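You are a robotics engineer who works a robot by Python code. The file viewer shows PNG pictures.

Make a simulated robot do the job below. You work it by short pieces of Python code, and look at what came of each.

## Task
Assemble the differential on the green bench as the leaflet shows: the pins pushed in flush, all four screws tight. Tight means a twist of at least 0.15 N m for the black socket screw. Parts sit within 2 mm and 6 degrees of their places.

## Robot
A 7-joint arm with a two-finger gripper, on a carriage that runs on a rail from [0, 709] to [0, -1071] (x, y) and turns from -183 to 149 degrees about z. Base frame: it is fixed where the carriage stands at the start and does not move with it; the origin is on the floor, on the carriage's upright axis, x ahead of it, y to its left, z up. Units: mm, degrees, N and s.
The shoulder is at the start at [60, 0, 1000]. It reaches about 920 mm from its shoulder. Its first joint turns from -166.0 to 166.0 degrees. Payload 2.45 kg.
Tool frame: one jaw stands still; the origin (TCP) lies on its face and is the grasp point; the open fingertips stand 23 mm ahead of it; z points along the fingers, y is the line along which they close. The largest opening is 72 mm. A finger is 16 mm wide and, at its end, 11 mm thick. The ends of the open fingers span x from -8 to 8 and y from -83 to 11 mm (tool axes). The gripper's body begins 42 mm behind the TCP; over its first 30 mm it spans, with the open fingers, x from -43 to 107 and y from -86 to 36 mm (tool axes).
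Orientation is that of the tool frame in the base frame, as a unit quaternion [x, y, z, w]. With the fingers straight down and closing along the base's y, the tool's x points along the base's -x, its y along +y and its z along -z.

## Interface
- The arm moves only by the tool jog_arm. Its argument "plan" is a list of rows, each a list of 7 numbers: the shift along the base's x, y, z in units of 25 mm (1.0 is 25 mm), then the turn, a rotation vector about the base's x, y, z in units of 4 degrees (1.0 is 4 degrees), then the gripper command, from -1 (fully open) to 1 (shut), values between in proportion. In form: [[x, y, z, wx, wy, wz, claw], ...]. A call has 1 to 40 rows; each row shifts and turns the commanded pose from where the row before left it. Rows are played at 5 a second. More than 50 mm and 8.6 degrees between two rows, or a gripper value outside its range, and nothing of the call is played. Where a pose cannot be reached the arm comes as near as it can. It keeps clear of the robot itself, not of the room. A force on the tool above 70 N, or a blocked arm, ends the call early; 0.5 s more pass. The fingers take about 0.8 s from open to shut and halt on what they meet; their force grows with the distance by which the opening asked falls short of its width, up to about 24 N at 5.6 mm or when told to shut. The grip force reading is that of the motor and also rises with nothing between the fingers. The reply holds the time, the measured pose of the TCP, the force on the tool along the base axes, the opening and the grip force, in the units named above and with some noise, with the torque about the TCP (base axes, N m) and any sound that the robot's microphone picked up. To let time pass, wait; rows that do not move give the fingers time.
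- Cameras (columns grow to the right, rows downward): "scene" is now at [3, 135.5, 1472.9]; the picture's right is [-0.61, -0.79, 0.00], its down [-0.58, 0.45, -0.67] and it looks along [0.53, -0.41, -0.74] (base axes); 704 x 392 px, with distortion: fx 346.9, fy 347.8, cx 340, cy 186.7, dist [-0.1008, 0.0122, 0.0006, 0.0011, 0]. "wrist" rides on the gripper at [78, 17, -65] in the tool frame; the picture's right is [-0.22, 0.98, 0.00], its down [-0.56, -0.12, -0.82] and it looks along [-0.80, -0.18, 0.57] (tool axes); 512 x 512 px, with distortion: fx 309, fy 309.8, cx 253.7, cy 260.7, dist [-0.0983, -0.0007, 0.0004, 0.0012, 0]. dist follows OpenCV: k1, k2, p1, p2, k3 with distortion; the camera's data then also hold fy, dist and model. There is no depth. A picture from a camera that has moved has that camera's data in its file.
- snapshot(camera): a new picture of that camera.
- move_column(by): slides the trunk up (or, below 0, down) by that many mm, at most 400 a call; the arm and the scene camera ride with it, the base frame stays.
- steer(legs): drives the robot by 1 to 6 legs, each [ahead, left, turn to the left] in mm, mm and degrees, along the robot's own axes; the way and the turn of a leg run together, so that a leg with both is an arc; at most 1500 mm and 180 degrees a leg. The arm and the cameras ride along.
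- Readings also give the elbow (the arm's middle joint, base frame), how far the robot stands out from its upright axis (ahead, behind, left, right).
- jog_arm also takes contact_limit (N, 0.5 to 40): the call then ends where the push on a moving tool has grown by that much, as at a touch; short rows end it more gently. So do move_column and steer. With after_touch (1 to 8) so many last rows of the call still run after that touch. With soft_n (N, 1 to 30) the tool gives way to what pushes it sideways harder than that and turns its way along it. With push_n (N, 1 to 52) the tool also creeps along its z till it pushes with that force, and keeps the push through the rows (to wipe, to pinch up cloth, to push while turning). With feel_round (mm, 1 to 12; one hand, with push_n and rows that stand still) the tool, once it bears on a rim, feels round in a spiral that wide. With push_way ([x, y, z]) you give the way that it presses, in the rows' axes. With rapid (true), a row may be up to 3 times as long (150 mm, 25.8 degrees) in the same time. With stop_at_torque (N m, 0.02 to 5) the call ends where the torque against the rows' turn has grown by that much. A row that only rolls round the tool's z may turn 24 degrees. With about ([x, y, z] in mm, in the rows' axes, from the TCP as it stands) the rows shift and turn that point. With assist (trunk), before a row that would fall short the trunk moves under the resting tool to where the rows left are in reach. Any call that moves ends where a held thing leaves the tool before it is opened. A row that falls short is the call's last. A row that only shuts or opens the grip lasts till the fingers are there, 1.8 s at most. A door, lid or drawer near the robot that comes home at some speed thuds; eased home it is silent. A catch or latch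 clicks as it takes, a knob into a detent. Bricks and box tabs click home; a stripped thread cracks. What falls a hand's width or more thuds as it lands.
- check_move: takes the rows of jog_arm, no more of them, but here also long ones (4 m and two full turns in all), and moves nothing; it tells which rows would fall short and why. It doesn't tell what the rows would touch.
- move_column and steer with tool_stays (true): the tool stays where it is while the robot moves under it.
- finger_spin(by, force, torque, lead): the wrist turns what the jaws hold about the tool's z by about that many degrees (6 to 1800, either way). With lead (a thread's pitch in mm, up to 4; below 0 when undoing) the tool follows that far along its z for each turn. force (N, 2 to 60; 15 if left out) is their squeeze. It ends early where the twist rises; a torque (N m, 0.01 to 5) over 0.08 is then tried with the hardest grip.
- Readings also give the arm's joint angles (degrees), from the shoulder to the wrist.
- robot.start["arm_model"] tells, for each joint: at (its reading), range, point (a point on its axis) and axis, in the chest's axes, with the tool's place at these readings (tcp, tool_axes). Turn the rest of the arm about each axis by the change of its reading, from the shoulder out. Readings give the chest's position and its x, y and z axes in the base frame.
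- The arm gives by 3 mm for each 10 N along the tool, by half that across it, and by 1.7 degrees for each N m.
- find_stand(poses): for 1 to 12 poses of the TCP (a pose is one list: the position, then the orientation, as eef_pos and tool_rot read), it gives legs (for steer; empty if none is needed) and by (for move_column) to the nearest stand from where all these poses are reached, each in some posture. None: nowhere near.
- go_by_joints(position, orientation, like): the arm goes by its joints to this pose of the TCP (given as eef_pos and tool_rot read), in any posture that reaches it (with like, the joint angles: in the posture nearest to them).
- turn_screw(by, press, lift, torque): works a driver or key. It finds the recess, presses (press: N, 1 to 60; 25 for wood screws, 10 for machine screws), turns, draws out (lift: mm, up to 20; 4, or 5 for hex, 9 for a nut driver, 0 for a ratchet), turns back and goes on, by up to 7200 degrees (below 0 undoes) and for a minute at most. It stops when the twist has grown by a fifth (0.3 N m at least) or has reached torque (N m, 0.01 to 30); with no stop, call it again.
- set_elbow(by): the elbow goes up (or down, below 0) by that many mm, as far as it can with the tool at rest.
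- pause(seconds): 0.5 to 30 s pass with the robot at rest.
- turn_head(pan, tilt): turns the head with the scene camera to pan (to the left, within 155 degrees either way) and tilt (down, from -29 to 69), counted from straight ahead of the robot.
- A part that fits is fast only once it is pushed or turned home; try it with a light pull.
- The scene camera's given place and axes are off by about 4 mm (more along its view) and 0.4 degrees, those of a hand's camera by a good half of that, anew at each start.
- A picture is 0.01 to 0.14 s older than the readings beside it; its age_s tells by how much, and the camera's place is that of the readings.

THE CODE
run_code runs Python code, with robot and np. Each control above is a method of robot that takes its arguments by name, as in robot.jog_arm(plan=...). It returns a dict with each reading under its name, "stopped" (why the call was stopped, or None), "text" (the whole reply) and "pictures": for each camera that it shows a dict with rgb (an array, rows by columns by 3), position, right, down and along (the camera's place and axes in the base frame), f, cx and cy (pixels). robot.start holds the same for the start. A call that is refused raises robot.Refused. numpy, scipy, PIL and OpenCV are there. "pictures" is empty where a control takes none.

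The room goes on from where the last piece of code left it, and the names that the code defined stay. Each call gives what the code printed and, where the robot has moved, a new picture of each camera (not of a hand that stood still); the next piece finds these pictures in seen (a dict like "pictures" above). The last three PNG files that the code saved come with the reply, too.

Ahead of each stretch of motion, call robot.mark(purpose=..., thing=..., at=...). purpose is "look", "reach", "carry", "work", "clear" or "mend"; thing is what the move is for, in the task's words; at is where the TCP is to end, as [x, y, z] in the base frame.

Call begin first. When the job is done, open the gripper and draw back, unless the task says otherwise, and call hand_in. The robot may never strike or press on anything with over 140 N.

Request:
begin()

```text
The code runs in /workdir/runs/start0.
time: 0.0
eef_pos: [140.7, -402.3, 1161.6]
tool_rot: [-0.001, 1.0, 0.0, 0.0]
ft_force: [0.0, -0.3, -0.2]
torque: [-0.01, -0.03, 0.02]
opening: 72.1
grasp_force: 0.0
joint angles: [89.2, 7.4, 11.8, 99.2, -27.1, 87.5, -102.6]
elbow: [68.6, -89.4, 1398.4]
trunk travel left (down, up): [-483.0, 107.0]
robot x, y, heading: [-1.7, 0.5, -0.0]
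stands out: [219.0, 228.0, 919.0, 1281.0]
chest position: [0.6, 0.2, 999.3]
chest axes: [[1.0, 0.0, 0.0], [0.0, 1.0, 0.0], [0.0, 0.0, 1.0]]
head pan, tilt: [-37.9, 47.7]
at 0 s; pictures: scene, wrist
```

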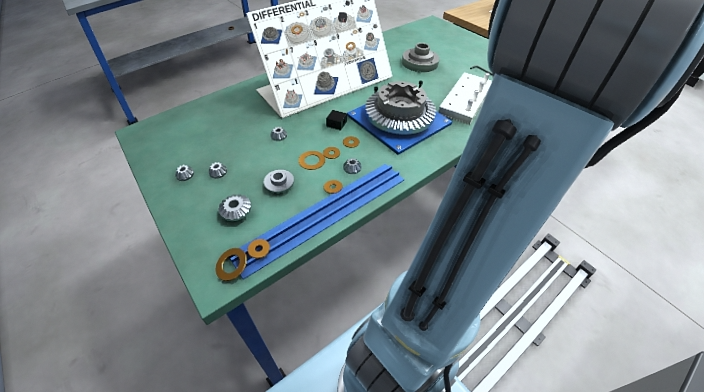

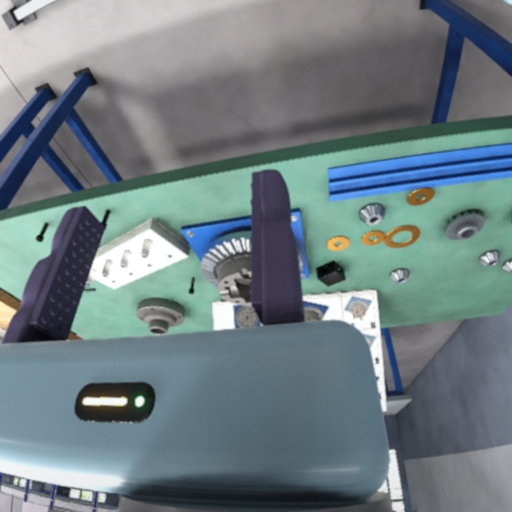

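```python
import cv2, json
from PIL import Image
s=robot.start
for k,v in s.items():
    if k not in('pictures','text'): print(k,v)
for k,p in s['pictures'].items():
    print(k,{a:b for a,b in p.items() if a!='rgb'})
im=s['pictures']['scene']['rgb']
Image.fromarray(im).resize((1408,784),Image.LANCZOS).save('a.png')
Image.fromarray(im[0:130,235:405]).resize((170*7,130*7),Image.BICUBIC).save('b.png')
import os; print(os.getcwd(), os.listdir('.'))
```

```text
stopped None
time 0.0
eef_pos [140.7, -402.3, 1161.6]
tool_rot [-0.001, 1.0, 0.0, 0.0]
ft_force [0.0, -0.3, -0.2]
torque [-0.01, -0.03, 0.02]
opening 72.1
grasp_force 0.0
joint angles [89.2, 7.4, 11.8, 99.2, -27.1, 87.5, -102.6]
elbow [68.6, -89.4, 1398.4]
trunk travel left (down, up) [-483.0, 107.0]
robot x, y, heading [-1.7, 0.5, -0.0]
stands out [219.0, 228.0, 919.0, 1281.0]
chest position [0.6, 0.2, 999.3]
chest axes [[1.0, 0.0, 0.0], [0.0, 1.0, 0.0], [0.0, 0.0, 1.0]]
head pan, tilt [-37.9, 47.7]
arm_model {'at': [89.19, 7.35, 11.81, 99.24, -27.14, 87.48, -102.59], 'range': [[-164.0, 164.0], [-84.0, 118.0], [-147.0, 147.0], [2.0, 147.0], [-164.0, 164.0], [-164.0, 164.0], [-172.0, 172.0]], 'point': [[60.0, 0.0, -168.4], [60.0, 0.0, 0.0], [60.2, -15.6, 120.8], [69.1, -89.0, 397.7], [92.8, -196.7, 405.1], [140.2, -402.7, 342.7], [140.3, -402.7, 272.7]], 'axis': [[0.0, 0.0, -1.0], [0.9999, 0.0141, 0.0], [0.0018, -0.1279, 0.9918], [0.9759, 0.2167, 0.0262], [0.2152, -0.9347, -0.2829], [0.8451, -0.1892, -0.5], [0.0001, -0.0002, -1.0]], 'slides': [False, False, False, False, False, False, False], 'tcp': [140.3, -402.7, 161.1], 'tool_axes': [[-1.0, 0.0004, -0.0001], [0.0004, 1.0, -0.0002], [0.0001, -0.0002, -1.0]]}
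scene {'position': array([   3. ,  135.5, 1472.9]), 'right': array([-0.6143, -0.7891,  0.    ]), 'down': array([-0.584 ,  0.4547, -0.6724]), 'along': array([ 0.5306, -0.4131, -0.7402]), 'f': 346.9, 'cx': 340.0, 'cy': 186.7, 'fy': 347.8, 'dist': array([-0.1008,  0.0122,  0.0006,  0.0011,  0.    ]), 'model': 'radial', 'age_s': 0.043}
wrist {'position': array([  62.2, -384.7, 1225.7]), 'right': array([ 0.2162,  0.9764, -0.0019]), 'down': array([ 0.5602, -0.1225,  0.8192]), 'along': array([ 0.7997, -0.1782, -0.5735]), 'f': 309.0, 'cx': 253.7, 'cy': 260.7, 'fy': 309.8, 'dist': array([-0.0983, -0.0007,  0.0004,  0.0012,  0.    ]), 'model': 'radial', 'age_s': 0.037}
/workdir/runs/start0 ['now.json', '.link', '.new', 'a.png', '.mark', '.shown', 'printed.txt', 'pics', 'b.png']
at 0 s; pictures: a.png, b.png
```

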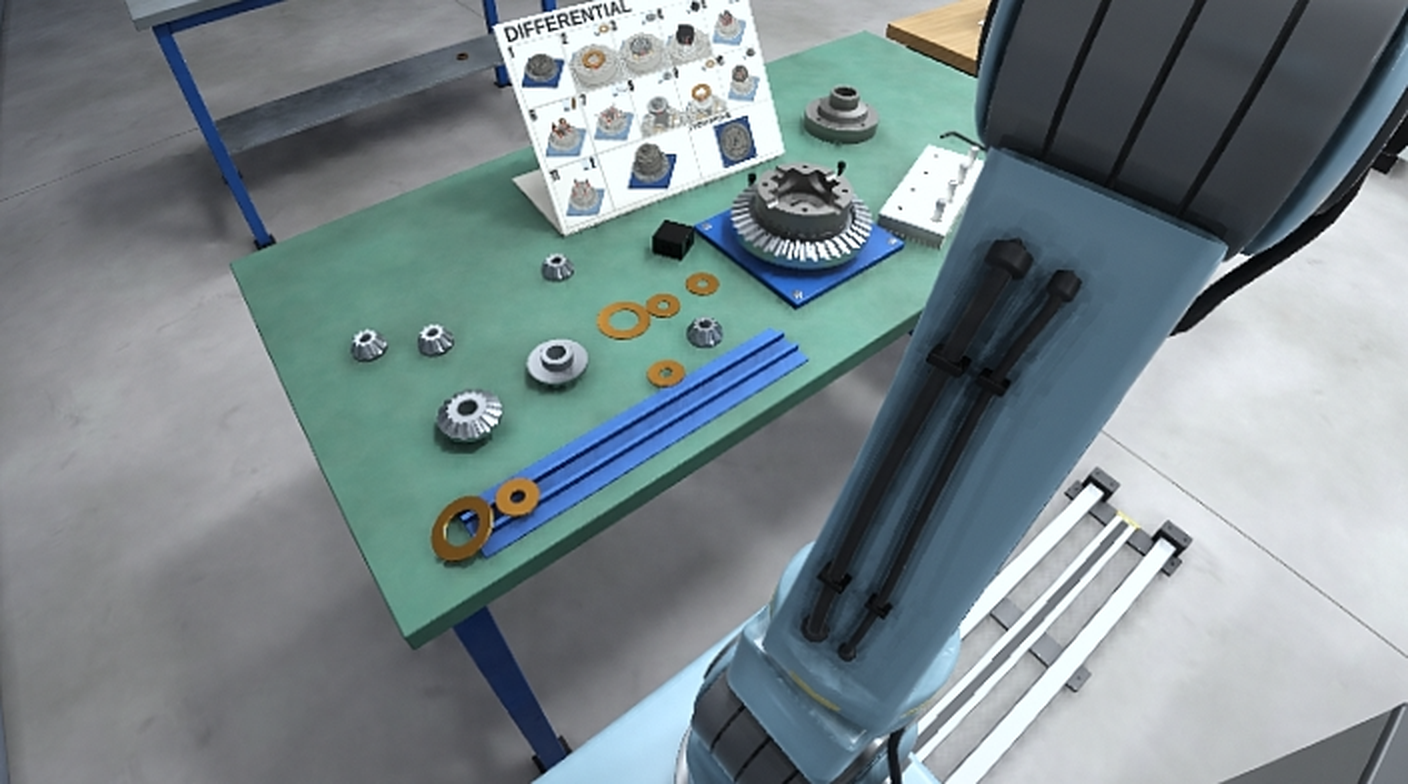

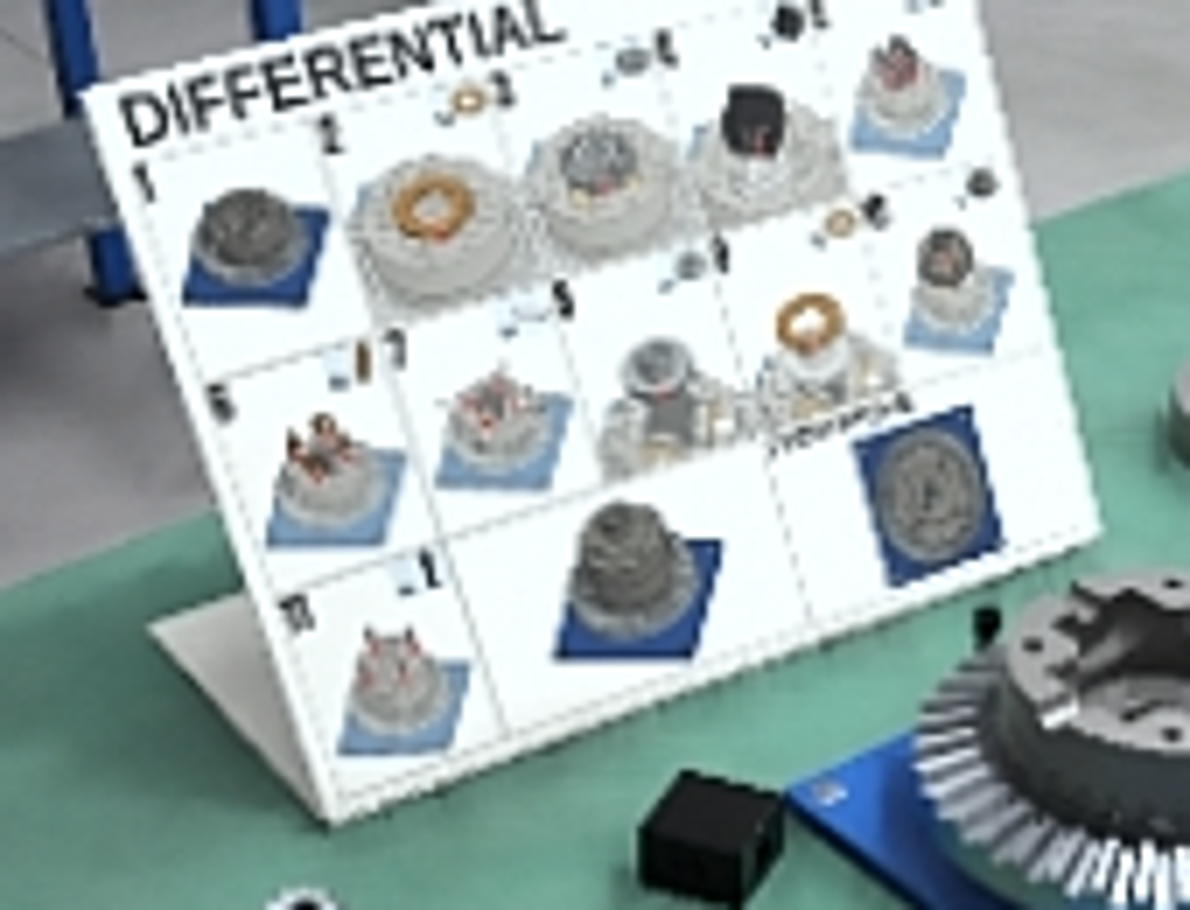

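```python
from scipy.spatial.transform import Rotation as R
def Kd(p):
    K=np.array([[p['f'],0,p['cx']],[0,p.get('fy',p['f']),p['cy']],[0,0,1.]]); return K,np.array(p['dist'],float)
def axes(p): return np.array([p['right'],p['down'],p['along']],float).T
def ray(p,uv):
    K,d=Kd(p); uv=np.array(uv,float).reshape(-1,1,2)
    n=cv2.undistortPointsIter(uv,K,d,None,None,(cv2.TERM_CRITERIA_COUNT|cv2.TERM_CRITERIA_EPS,50,1e-9)).reshape(-1,2)
    v=np.c_[n,np.ones(len(n))]@axes(p).T
    v/=np.linalg.norm(v,axis=1)[:,None]
    return v[0] if len(v)==1 else v
def onz(p,uv,z):
    v=np.atleast_2d(ray(p,uv)); o=np.array(p['position'],float)
    r=o+v*((z-o[2])/v[:,2])[:,None]
    return r[0] if len(r)==1 else r
def proj(p,P):
    P=np.atleast_2d(np.array(P,float)); c=(P-np.array(p['position']))@axes(p)
    K,d=Kd(p)
    uv=cv2.projectPoints(c.reshape(-1,1,3),np.zeros(3),np.zeros(3),K,d)[0].reshape(-1,2)
    return uv[0] if len(uv)==1 else uv
def tri(obs):
    A=np.zeros((3,3));b=np.zeros(3)
    for p,uv in obs:
        v=ray(p,uv);M=np.eye(3)-np.outer(v,v);A+=M;b+=M@np.array(p['position'])
    X=np.linalg.solve(A,b)
    return X,[np.round(proj(p,X)-np.array(uv),1).tolist() for p,uv in obs]
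def crop(p,x0,y0,x1,y1,k,name,grid=True,gamma=1.0,pts=None):
    im=p['rgb'] if isinstance(p,dict) else p
    x0=max(int(x0),0);y0=max(int(y0),0);x1=min(int(x1),im.shape[1]);y1=min(int(y1),im.shape[0])
    c=im[y0:y1,x0:x1]
    if gamma!=1: c=(255*(c/255.)**gamma).astype(np.uint8)
    c=cv2.resize(c,None,fx=k,fy=k,interpolation=cv2.INTER_CUBIC).copy()
    if grid:
        st=10 if k>=5 else (20 if k>=3 else 50)
        for x in range((x0//st+1)*st,x1,st):
            X=int((x-x0+.5)*k); cv2.line(c,(X,0),(X,8),(255,0,0),1); cv2.putText(c,str(x),(X-12,20),0,.38,(255,0,0),1)
        for y in range((y0//st+1)*st,y1,st):
            Y=int((y-y0+.5)*k); cv2.line(c,(0,Y),(8,Y),(255,0,0),1); cv2.putText(c,str(y),(10,Y+4),0,.38,(255,0,0),1)
    if pts is not None:
        for u,v in np.atleast_2d(pts):
            cv2.circle(c,(int((u-x0+.5)*k),int((v-y0+.5)*k)),1,(255,0,255),-1)
    Image.fromarray(c).save(name)
S0=robot.start['pictures']['scene'];W0=robot.start['pictures']['wrist']
crop(W0,0,140,280,360,5,'a.png');crop(W0,270,130,512,340,5,'b.png')
crop(S0,330,20,500,170,7,'c.png')
for a,b in [((311,160),(403,236.5)),((331,153),(373,238)),((351,142),(338,243)),((333,186.5),(420,196))]:
    print(tri([(S0,a),(W0,b)]))
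```

```text
(array([ 559.92600351, -204.06556512,  858.43132878]), [[0.2, 0.8], [-0.2, 1.1]])
(array([ 550.95692346, -261.36647193,  858.41235735]), [[0.1, 0.4], [-0.1, 0.5]])
(array([ 549.71948015, -328.01310512,  861.25638064]), [[0.1, 0.6], [-0.1, 0.8]])
(array([ 452.64480407, -193.65122052,  859.33694456]), [[0.1, 0.3], [-0.1, 0.5]])
at 0 s; pictures: a.png, b.png, c.png
```

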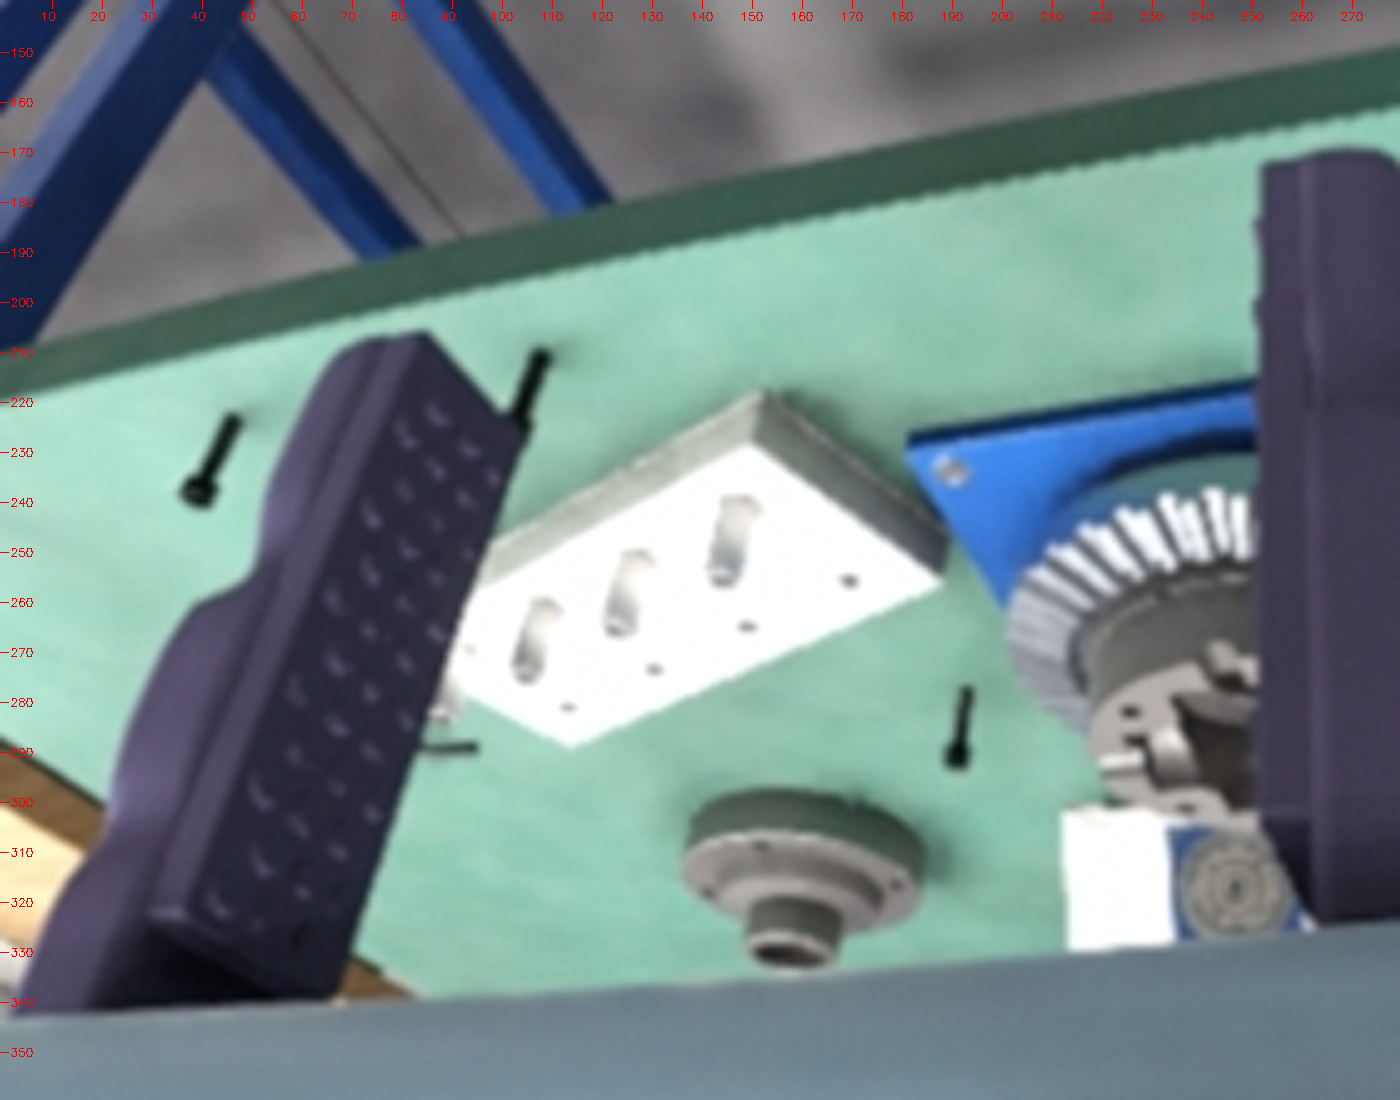

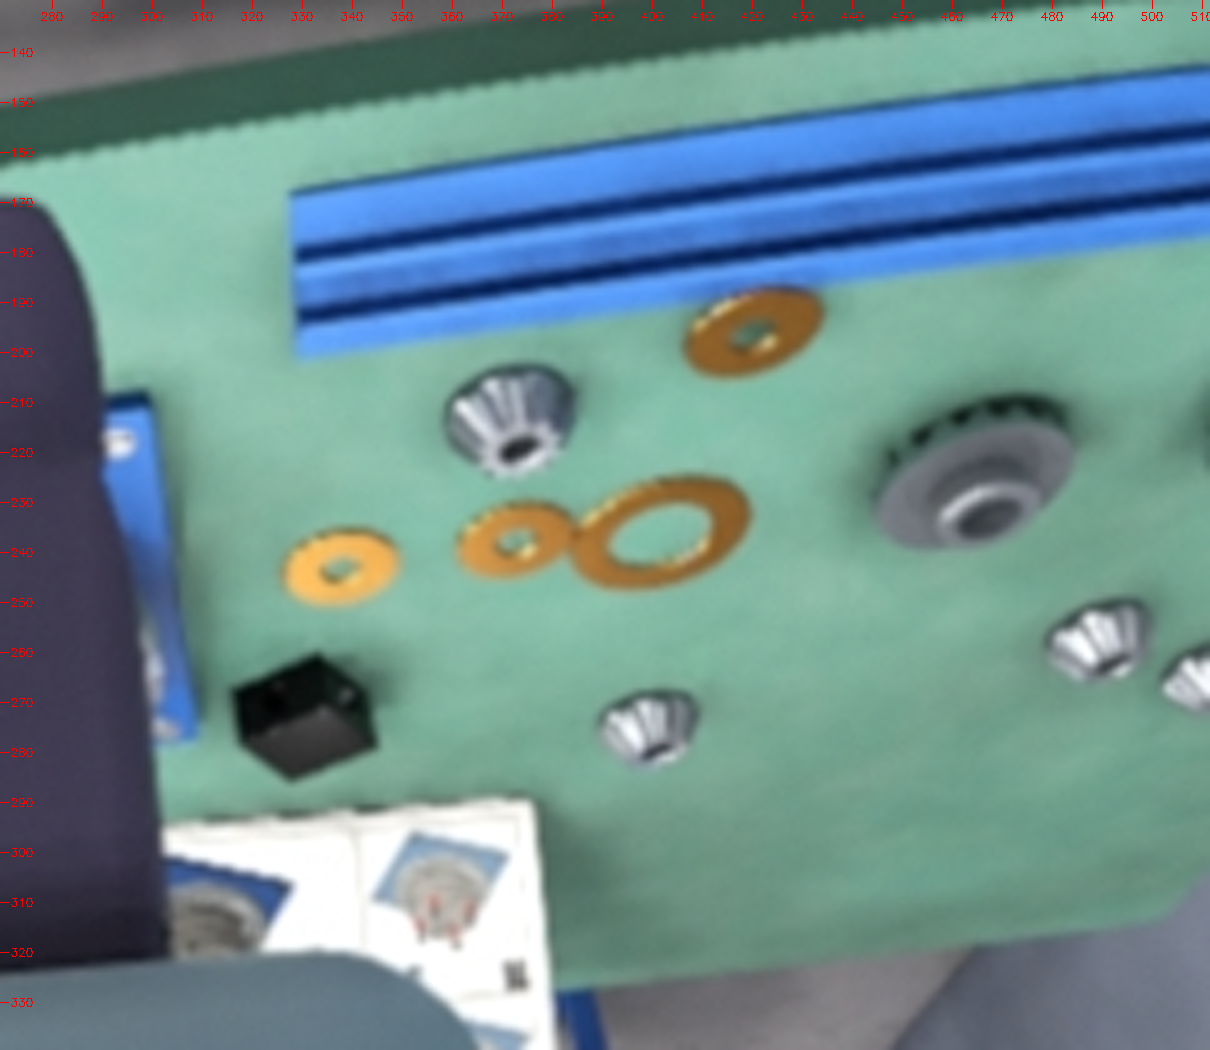

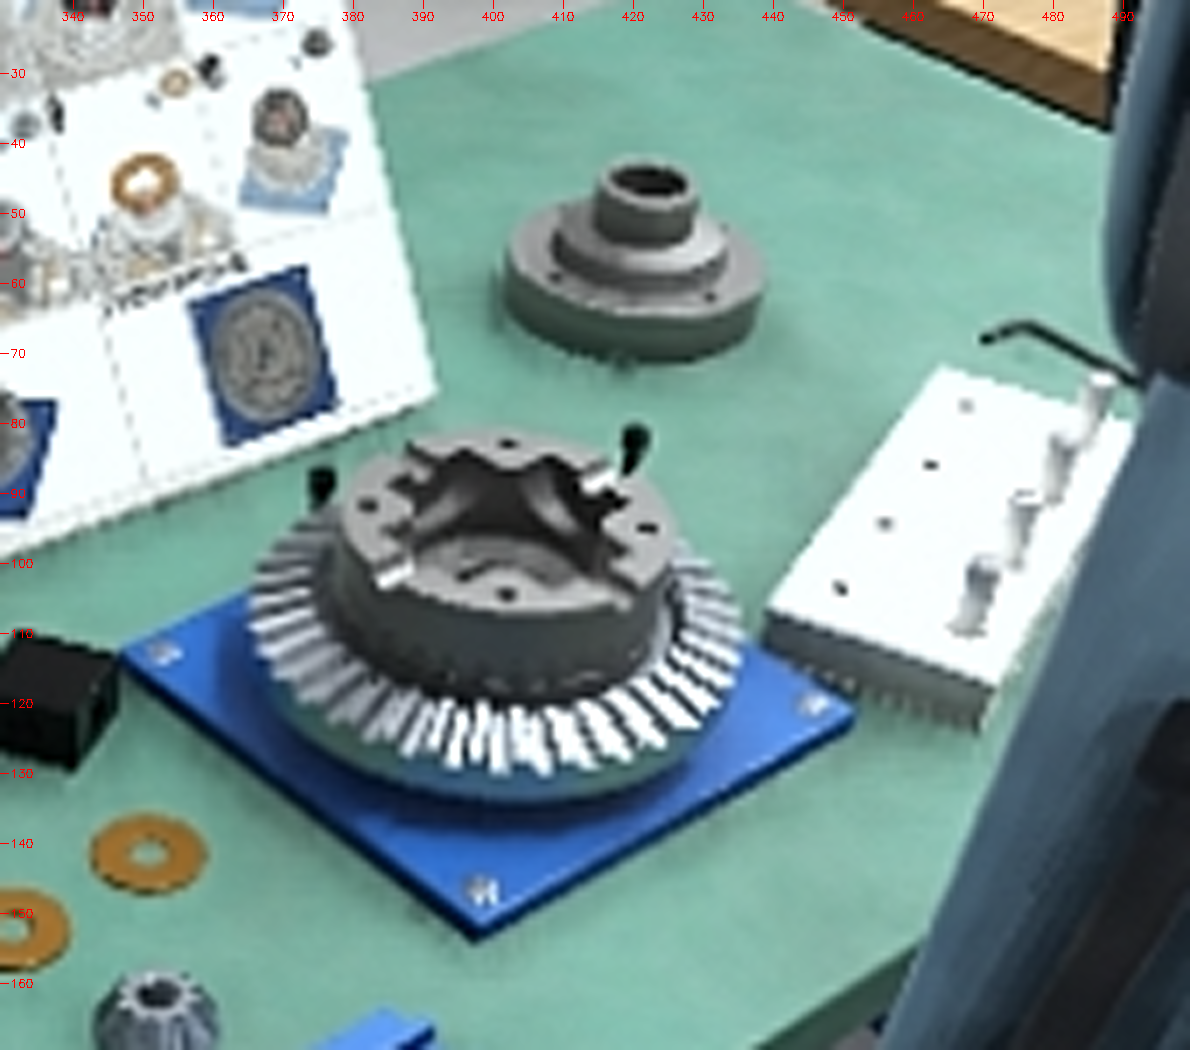

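```python
np.set_printoptions(precision=1,suppress=True)
ZB=857
d={'bench NL':(206,318),'bench FL':(116,132),'bench FR':(433,15.5),'rack near R':(403,180),'rack far R':(386,165),'rack near L':(243,277),
'pin1':(184,176),'pin2':(218,173),'pin3':(279,136),'pin4':(352.5,169),'sideA':(234.5,212),'sideB':(278.5,186),'cube':(336.5,124),'bigW2':(231,264),'smW':(258.5,248),
'leaf BL':(283,117),'leaf BR':(392,76),'leaf back':(256,89),'cover':(420,62),'key':(476,66),'plate N':(397.5,153),'plate L':(346.5,114),'plate R':(451.5,122)}
for k,v in d.items(): print(k,onz(S0,v,ZB))
print('leaf BL',tri([(S0,(283,117)),(W0,(376.5,289.5))]))
print('leaf BR',tri([(S0,(392,75.5)),(W0,(212,301.5))]))
print('cover top',tri([(S0,(422,45.5)),(W0,(157.5,330))]))
print('plate bolt',tri([(S0,(398.5,146.7)),(W0,(293.5,218))]),tri([(S0,(446,120)),(W0,(190,233.5))]))
print('screw top',tri([(S0,(420.5,81.5)),(W0,(191,291.5))]), onz(W0,(193,277),ZB))
print('screws',onz(W0,(47,223),ZB),onz(W0,(108,210),ZB))
print('pin tops',tri([(S0,(470,100)),(W0,(144,255))]),tri([(S0,(476,90.5)),(W0,(123.5,265))]),tri([(S0,(481.5,82.5)),(W0,(105,274.5))]),tri([(S0,(487,74))  ,(W0,(88,283))]))
print('block',tri([(S0,(471.5,118)),(W0,(150,228))]),tri([(S0,(439,107)),(W0,(188.5,256))]),tri([(S0,(464,72)),(W0,(114,289))]))
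crop(S0,160,120,420,300,5,'a.png')
```

```text
bench NL [340.  183.8 857. ]
bench FL [1025.7  181.8  857. ]
bench FR [ 1021.1 -1199.9   857. ]
rack near R [ 367.2 -343.5  857. ]
rack far R [ 431.3 -346.5  857. ]
rack near L [373.1  89.1 857. ]
pin1 [715.4  80.3 857. ]
pin2 [670.5   6.1 857. ]
pin3 [ 698.9 -191.   857. ]
pin4 [ 472.5 -269.9  857. ]
sideA [530.7  28.6 857. ]
sideB [537.4 -92.6 857. ]
cube [ 642.8 -349.8  857. ]
bigW2 [413.8  95.1 857. ]
smW [413.1  31.6 857. ]
leaf BL [ 767.5 -245.8  857. ]
leaf BR [ 739.3 -664.   857. ]
leaf back [ 955.7 -256.1  857. ]
cover [ 750.1 -816.7  857. ]
key [ 608.5 -964.8  857. ]
plate N [ 445.9 -401.7  857. ]
plate L [ 662.9 -402.7  857. ]
plate R [ 445.6 -623.5  857. ]
leaf BL (array([ 750. , -236.8,  866.3]), [[0.1, 1.4], [-0.3, 1.6]])
leaf BR (array([ 716.6, -639.1,  871.4]), [[-0.2, 1.8], [-0.7, 2.2]])
cover top (array([ 731.6, -787.8,  929.7]), [[-0.4, 1.7], [-0.9, 2.1]])
plate bolt (array([ 446.4, -403. ,  875.8]), [[0.1, 0.6], [-0.1, 0.9]]) (array([ 439.3, -582.5,  883.6]), [[0.1, 0.8], [-0.2, 1.3]])
screw top (array([ 598.8, -643.2,  905.4]), [[-0.1, 1.4], [-0.6, 1.9]]) [ 609.6 -647.3  857. ]
screws [ 375.  -848.6  857. ] [ 373.8 -712.2  857. ]
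pin tops (array([ 424.5, -653.4,  929.4]), [[-0.1, 1.0], [-0.4, 1.6]]) (array([ 441.7, -703.2,  931.8]), [[-0.2, 1.3], [-0.6, 2.0]]) (array([ 458.3, -752.2,  933.7]), [[-0.2, 1.0], [-0.6, 1.5]]) (array([ 475. , -802.1,  936.8]), [[-0.3, 1.2], [-0.8, 1.8]])
block (array([ 392.3, -631.1,  899.2]), [[0.0, 0.2], [-0.1, 0.4]]) (array([ 485.7, -602.7,  894.4]), [[0.0, 0.4], [-0.1, 0.7]]) (array([ 558.1, -808.5,  902.6]), [[-0.3, 1.2], [-0.7, 1.7]])
at 0 s; pictures: a.png
```

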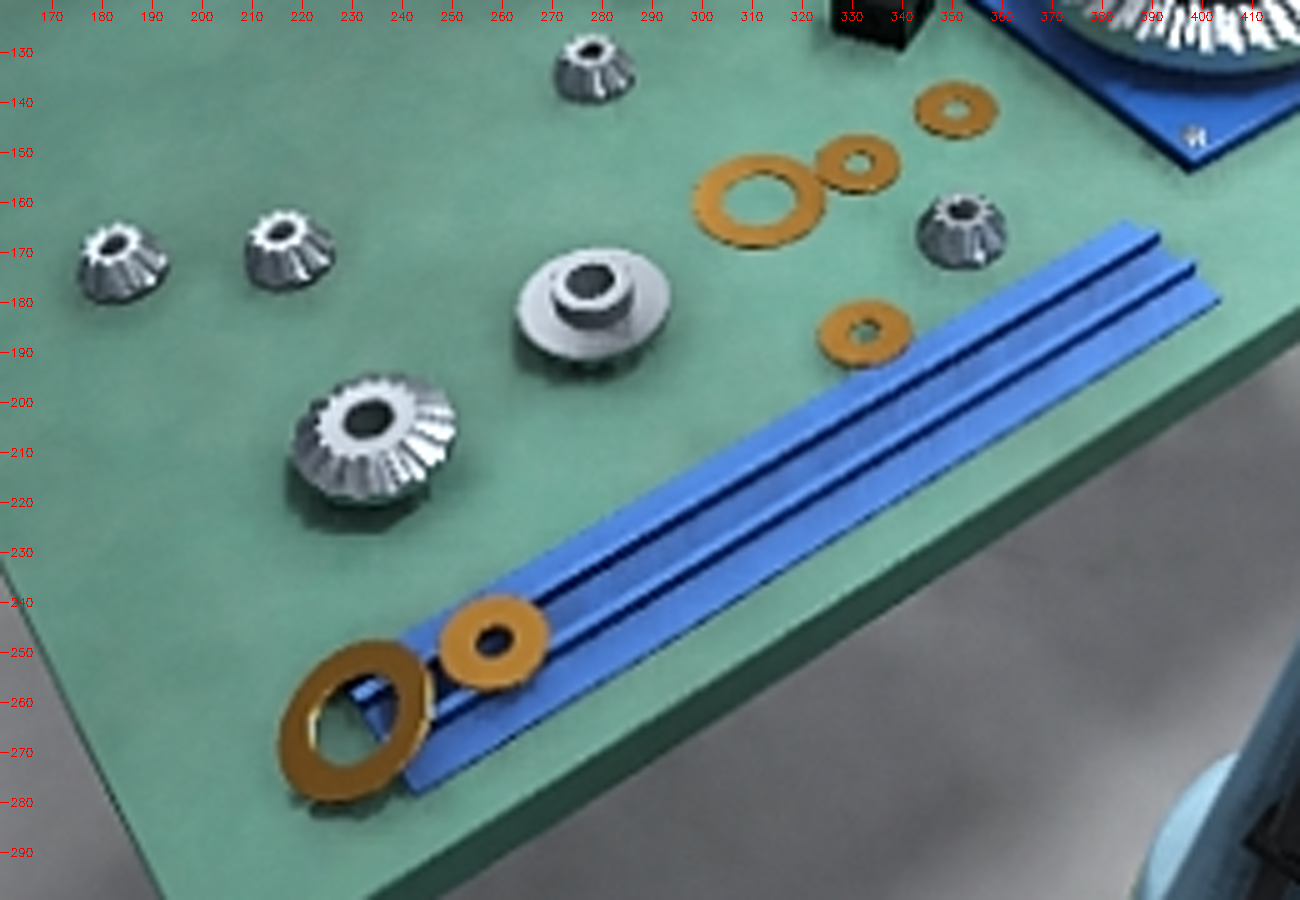

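```python
from scipy.optimize import least_squares
BL=onz(S0,(283,117),862);BR=onz(S0,(392,76),862)
ex=(BR-BL)/np.linalg.norm(BR-BL); nh=np.array([-ex[1],ex[0],0])
print(BL,BR,nh)
def f(x): return proj(S0,BL+nh*x[0]+np.array([0,0,x[1]]))-np.array([246.5,12.3])
r=least_squares(f,[100,200]);print(r.x,r.fun)
AM=robot.start['arm_model']
def fk(q,upto=False):
    Rm=np.eye(3);t=np.zeros(3);pts=[];axs=[]
    for i in range(7):
        a=np.array(AM['axis'][i]);p=np.array(AM['point'][i])
        pts.append(Rm@p+t);axs.append(Rm@a)
        Ri=R.from_rotvec(a/np.linalg.norm(a)*np.radians(q[i]-AM['at'][i])).as_matrix()
        t=Rm@(p-Ri@p)+t;Rm=Rm@Ri
    T=Rm@np.array(AM['tcp'])+t; A=Rm@np.array(AM['tool_axes']).T
    return (T,A,np.array(pts),np.array(axs)) if upto else (T,A)
T,A,P,X=fk([0,0,0,0,0,0,0],True);print(T,A,P,X,sep='\n')
print(open('now.json').read()[:600]); print(os.listdir('pics'))
print([m for m in dir(robot) if not m.startswith('_')])
```

```text
[ 761.3 -242.8  862. ] [ 733.4 -657.5  862. ] [ 1.  -0.1  0. ]
[153.9 256.8] [0. 0.]
[ 60.1   0.1 911.5]
[[ 1.  0.  0.]
 [-0.  1. -0.]
 [-0.  0.  1.]]
[[  60.     0.  -168.4]
 [  60.     0.     0. ]
 [  60.    -0.   121.8]
 [  98.3    0.   405.8]
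 [  60.    -0.   509.5]
 [  60.1   -0.   729.9]
 [  60.1    0.1  799.9]]
[[ 0.   0.  -1. ]
 [ 0.   1.   0. ]
 [-0.  -0.   1. ]
 [ 0.   1.   0. ]
 [ 0.   0.   1. ]
 [ 0.   0.9  0.5]
 [ 0.  -0.   1. ]]
{"scene": "pics/001_scene", "wrist": "pics/001_wrist"}
['001_scene.png', '000_scene.png', '000_wrist.json', '000_scene.json', '001_wrist.json', '001_wrist.png', '000_wrist.png', '001_scene.json']
['Refused', 'start']
at 0 s; pictures: none, as the robot has not moved
```

```python
import time
from scipy.spatial.transform import Slerp
last={}
def upd(r):
    global last
    if 'eef_pos' in r: last=r
    return r
upd(robot.start)
def P_(): return np.array(last['eef_pos'],float)
def R_(): return R.from_quat(last['tool_rot'])
def show(r=None):
    r=r or last
    A=R.from_quat(r['tool_rot']).as_matrix()
    print('t',r['time'],'pos',r['eef_pos'],'z',np.round(A[:,2],3).tolist(),'y',np.round(A[:,1],3).tolist(),'F',r['ft_force'],'T',r['torque'],'open',r['opening'],'gf',r['grasp_force'],'stop',r['stopped'])
    print('   q',r.get('joint angles'),'elbow',r.get('elbow'), 'sound',r.get('sound'))
r=robot.snapshot(camera='wrist');print(r['text']);print(r.keys())
L=[];
for i in range(6):
    r=robot.snapshot(camera='wrist'); print(r.get('eef_pos'),r.get('tool_rot'),r['pictures']['wrist']['position'],r['pictures']['wrist']['along'].tolist())
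    L.append(r['pictures']['wrist']['rgb'].astype(float))
print(np.std(L,axis=0).mean())
```

```text
taken
dict_keys(['stopped', 'text', 'taken', 'pictures'])
None None [  62.2 -384.7 1225.7] [0.7997, -0.1782, -0.5735]
None None [  62.2 -384.7 1225.7] [0.7997, -0.1782, -0.5735]
None None [  62.2 -384.7 1225.7] [0.7997, -0.1782, -0.5735]
None None [  62.2 -384.7 1225.7] [0.7997, -0.1782, -0.5735]
None None [  62.2 -384.7 1225.7] [0.7997, -0.1782, -0.5735]
None None [  62.2 -384.7 1225.7] [0.7997, -0.1782, -0.5735]
3.1644254260355678
at 0 s; pictures: none, as the robot has not moved
```

```python
R0=R.from_quat([0,1,0,0])
def ori(yaw=0,tilt=0,roll=0):
    return R.from_euler('z',yaw,degrees=True)*R.from_euler('y',-tilt,degrees=True)*R.from_euler('x',roll,degrees=True)*R0
Rs=R.from_quat(robot.start['tool_rot'])
CAMp=Rs.inv().apply(W0['position']-np.array(robot.start['eef_pos'])); CAMA=Rs.inv().as_matrix()@axes(W0)
print(CAMp,np.round(CAMA,4).tolist())
def camat(p,Rt):
    A=Rt.as_matrix()@CAMA
    d={k:W0[k] for k in('f','fy','cx','cy','dist')}
    d.update(position=np.array(p,float)+Rt.apply(CAMp),right=A[:,0],down=A[:,1],along=A[:,2]);return d
def claw(o): return float(np.clip(1-o/36.,-1,1))
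G={'o':72.}
def path_rows(wps,v=36,w=7,blend=40,start=None,acc=9,vend=None):
    # wps: list of (pos,Rot or None,opening or None[,vmax]); smooth rows through them
    p0,r0=start if start else (P_(),R_())
    Ps=[p0];Rr=[r0];Os=[G['o']];Vs=[]
    for wp in wps:
        Ps.append(np.array(wp[0],float));Rr.append(wp[1] if wp[1] is not None else Rr[-1]);Os.append(wp[2] if len(wp)>2 and wp[2] is not None else Os[-1]);Vs.append(wp[3] if len(wp)>3 else v)
    n=len(wps)
    Ls=[max(np.linalg.norm(Ps[i+1]-Ps[i]),np.degrees((Rr[i+1]*Rr[i].inv()).magnitude())*v/w,1e-3) for i in range(n)]
    def at(i,t):
        return Ps[i]+(Ps[i+1]-Ps[i])*t, R.from_rotvec((Rr[i+1]*Rr[i].inv()).as_rotvec()*t)*Rr[i], Os[i]+(Os[i+1]-Os[i])*t
    def mix(a,b,t): return a[0]+(b[0]-a[0])*t,R.from_rotvec((b[1]*a[1].inv()).as_rotvec()*t)*a[1],a[2]+(b[2]-a[2])*t
    bl=[0]+[min(blend,.45*Ls[i],.45*Ls[i+1]) for i in range(n-1)]+[0]
    D=[];VV=[]
    for i in range(n):
        for t in np.linspace(bl[i]/Ls[i],1-bl[i+1]/Ls[i],max(2,int(Ls[i]/3))): D.append(at(i,t));VV.append(Vs[i])
        if i<n-1:
            a=at(i,1-bl[i+1]/Ls[i]);b=at(i,1);c=at(i+1,bl[i+1]/Ls[i+1])
            for t in np.linspace(0,1,14)[1:-1]: D.append(mix(mix(a,b,t),mix(b,c,t),t));VV.append(Vs[i] if t<.5 else Vs[i+1])
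    ds=np.array([max(np.linalg.norm(D[i+1][0]-D[i][0]),np.degrees((D[i+1][1]*D[i][1].inv()).magnitude())*v/w,1e-6) for i in range(len(D)-1)])
    VV=np.array(VV,float);VV[0]=min(VV[0],acc*.6);VV[-1]=min(VV[-1],vend or acc*.5)
    for i in range(1,len(VV)): VV[i]=min(VV[i],np.sqrt(VV[i-1]**2+2*acc*ds[i-1]))
    for i in range(len(VV)-2,-1,-1): VV[i]=min(VV[i],np.sqrt(VV[i+1]**2+2*acc*ds[i]))
    T=np.r_[0,np.cumsum(ds/((VV[1:]+VV[:-1])/2))];N=max(1,int(np.ceil(T[-1])))
    rows=[];prev=D[0]
    for k in range(1,N+1):
        t=T[-1]*k/N;j=min(np.searchsorted(T,t,side='right')-1,len(D)-2);c=mix(D[j],D[j+1],np.clip((t-T[j])/(T[j+1]-T[j]),0,1))
        rows.append(list((c[0]-prev[0])/25)+list(np.degrees((c[1]*prev[1].inv()).as_rotvec())/4)+[claw(c[2])]);prev=c
    return [[float(x) for x in r] for r in rows],Os[-1]
def jog(rows,quiet=False,**kw):
    for i in range(0,len(rows),40):
        r=upd(robot.jog_arm(plan=rows[i:i+40],**kw))
        if r['stopped']: break
    G['o']=36*(1-rows[-1][6])
    if not quiet: show(r)
    return r
def go(wps,v=36,w=7,blend=40,acc=9,start=None,tail=0,quiet=False,**kw):
    rows,o=path_rows(wps,v,w,blend,start,acc)
    rows+= [[0,0,0,0,0,0,claw(o)]]*tail
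    return jog(rows,quiet,**kw)
def chk(wps,start=None):
    rows,o=path_rows(wps,start=start)
    if len(rows)>40:
        rows,o=path_rows(wps,v=36*len(rows)/30,w=7*len(rows)/30,start=start,acc=50)
    return robot.check_move(plan=rows)['text']
def snap(cam='wrist',n=6):
    L=[robot.snapshot(camera=cam)['pictures'][cam] for i in range(n)]
    p=dict(L[-1]);p['rgb']=np.mean([l['rgb'] for l in L],axis=0).round().astype(np.uint8)
    p['tcp']=P_();p['R']=R_();p['open']=last['opening']
    return p
PIC={}
LC=[BL,BR,BL+nh*154+[0,0,257],BR+nh*154+[0,0,257]]
for p,Rt in [((600,-520,1090),ori(0,20)),((620,-540,1110),ori(0,25)),((620,-470,1120),ori(0,35))]:
    c=camat(p,Rt);print(c['position'],proj(c,LC))
for p,Rt in [((470,-560,1030),ori(0,0)),((480,-560,1050),ori(0,-10))]:
    c=camat(p,Rt);print(c['position'],proj(c,[(540,-500,930),(480,-500,930),(600,-500,930),(540,-440,930),(540,-560,930)]))
```

```text
[ 78.5  17.8 -64.1] [[-0.2182, -0.56, -0.7993], [0.976, -0.1236, -0.1798], [0.0019, -0.8192, 0.5735]]
[ 504.3 -502.2 1123.4] [[527.   51.4]
 [138.2  95.7]
 [520.5 314.7]
 [189.2 346.6]]
[ 521.8 -522.2 1134.9] [[534.6  11.4]
 [136.7  38.9]
 [536.2 273. ]
 [196.6 310.1]]
[ 519.  -452.2 1127.5] [[477.7 -42.1]
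 [ 51.4   9.5]
 [472.3 229.7]
 [143.3 271.5]]
[ 391.5 -542.2 1094.1] [[362.9 177.1]
 [367.9  91.5]
 [358.7 233. ]
 [452.9 164.5]
 [275.6 190.7]]
[ 413.9 -542.2 1126.8] [[359.9 180.6]
 [359.9  94.4]
 [358.8 242.1]
 [445.  168.7]
 [277.3 193.4]]
at 0 s; pictures: none, as the robot has not moved
```

```python
robot.mark(purpose='look',thing='differential case and leaflet',at=[470,-560,1040])
r=upd(robot.steer(legs=[[0,-280,0]]));print(r['text'])
PIC['s1']=snap('scene')
print(chk([((470,-560,1040),ori(0,0),None)]))
```

```text
time: 2.1
eef_pos: [139.4, -678.6, 1160.8]
tool_rot: [-0.001, 1.0, 0.0, 0.0]
ft_force: [0.0, 0.3, -0.1]
torque: [0.02, 0.02, -0.03]
opening: 72.1
grasp_force: 0.1
joint angles: [89.2, 7.4, 11.8, 99.2, -27.1, 87.5, -102.6]
elbow: [67.5, -363.8, 1397.3]
trunk travel left (down, up): [-483.0, 107.0]
robot x, y, heading: [1.7, -274.7, 0.2]
stands out: [219.0, 228.0, 1195.0, 1005.0]
chest position: [0.9, -275.0, 1000.1]
chest axes: [[1.0, 0.0, 0.0], [0.0, 1.0, -0.0002], [0.0, 0.0002, 1.0]]
head pan, tilt: [-37.9, 47.7]
every row is in reach
at 2 s; pictures: scene, wrist
```

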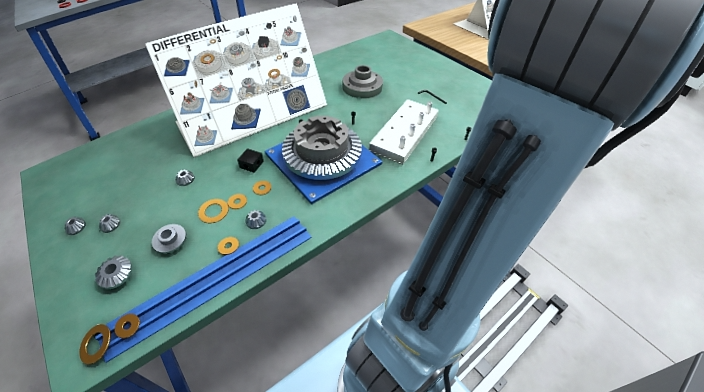

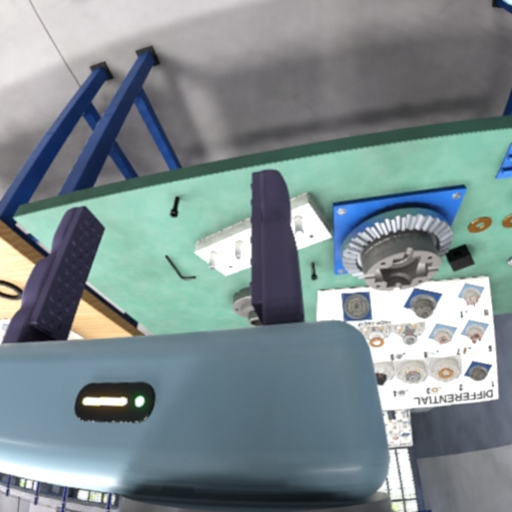

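```python
PIC['w1']=snap('wrist')
r=go([((470,-555,1045),ori(0,-5),None)])
PIC['w2']=snap('wrist');PIC['s2']=snap('scene')
crop(PIC['w2'],240,40,512,320,4,'a.png')
```

```text
t 5.3 pos [469.9, -555.3, 1045.2] z [-0.086, 0.0, -0.996] y [0.002, 1.0, -0.0] F [-0.4, 0.3, 0.0] T [-0.01, -0.01, 0.01] open 72.1 gf 0.1 stop None
   q [50.3, 26.6, 24.1, 93.9, -36.3, 78.6, -44.0] elbow [208.1, -430.4, 1344.7] sound None
at 5 s; pictures: scene, wrist, a.png
```

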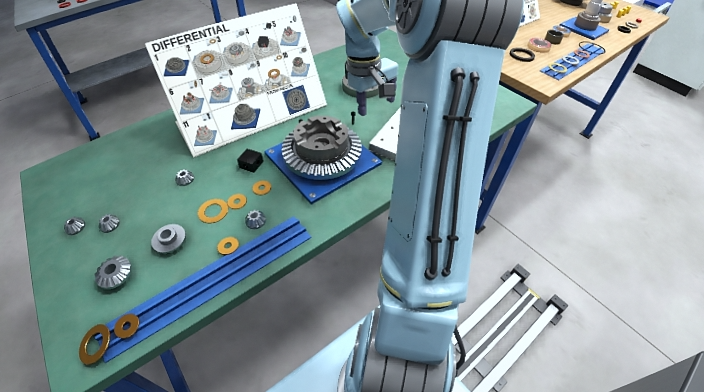

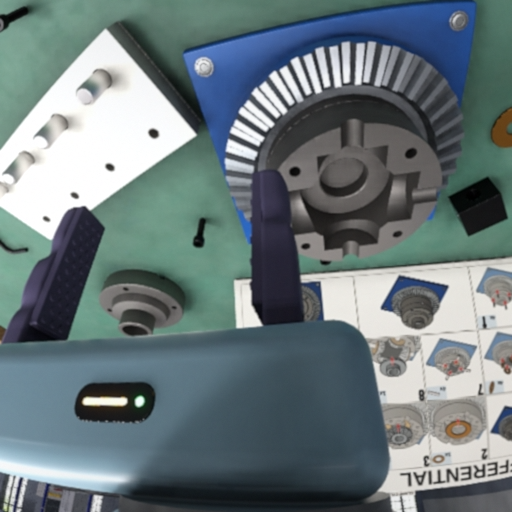

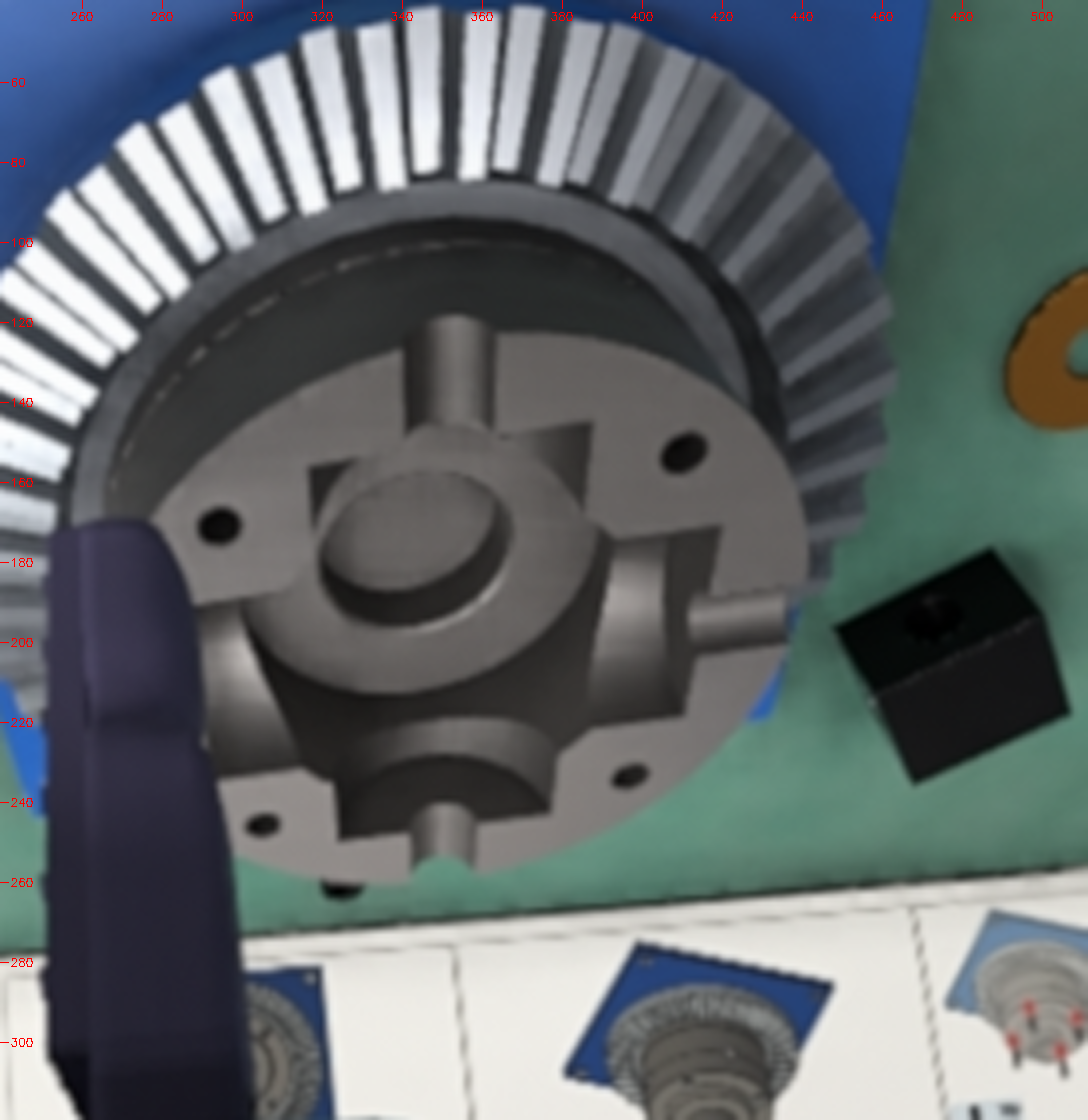

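```python
robot.mark(purpose='look',thing='leaflet',at=[625,-495,1100])
r=go([((625,-495,1100),ori(0,27),None)])
PIC['w3']=snap('wrist',10);PIC['s3']=snap('scene')
im=PIC['w3']['rgb'][::-1,::-1]
crop(im,0,170,250,512,4,'a.png',grid=False);crop(im,200,170,450,512,4,'b.png',grid=False)
```

```text
t 7.3 pos [623.9, -492.2, 1099.8] z [0.457, 0.004, -0.89] y [-0.003, 1.0, 0.003] F [-0.7, 0.0, 0.5] T [-0.04, 0.02, 0.01] open 72.1 gf 0.1 stop None
   q [45.6, 29.0, 32.3, 85.8, -22.0, 50.5, -28.5] elbow [233.3, -422.5, 1338.5] sound None
at 7 s; pictures: scene, wrist, a.png, b.png
```

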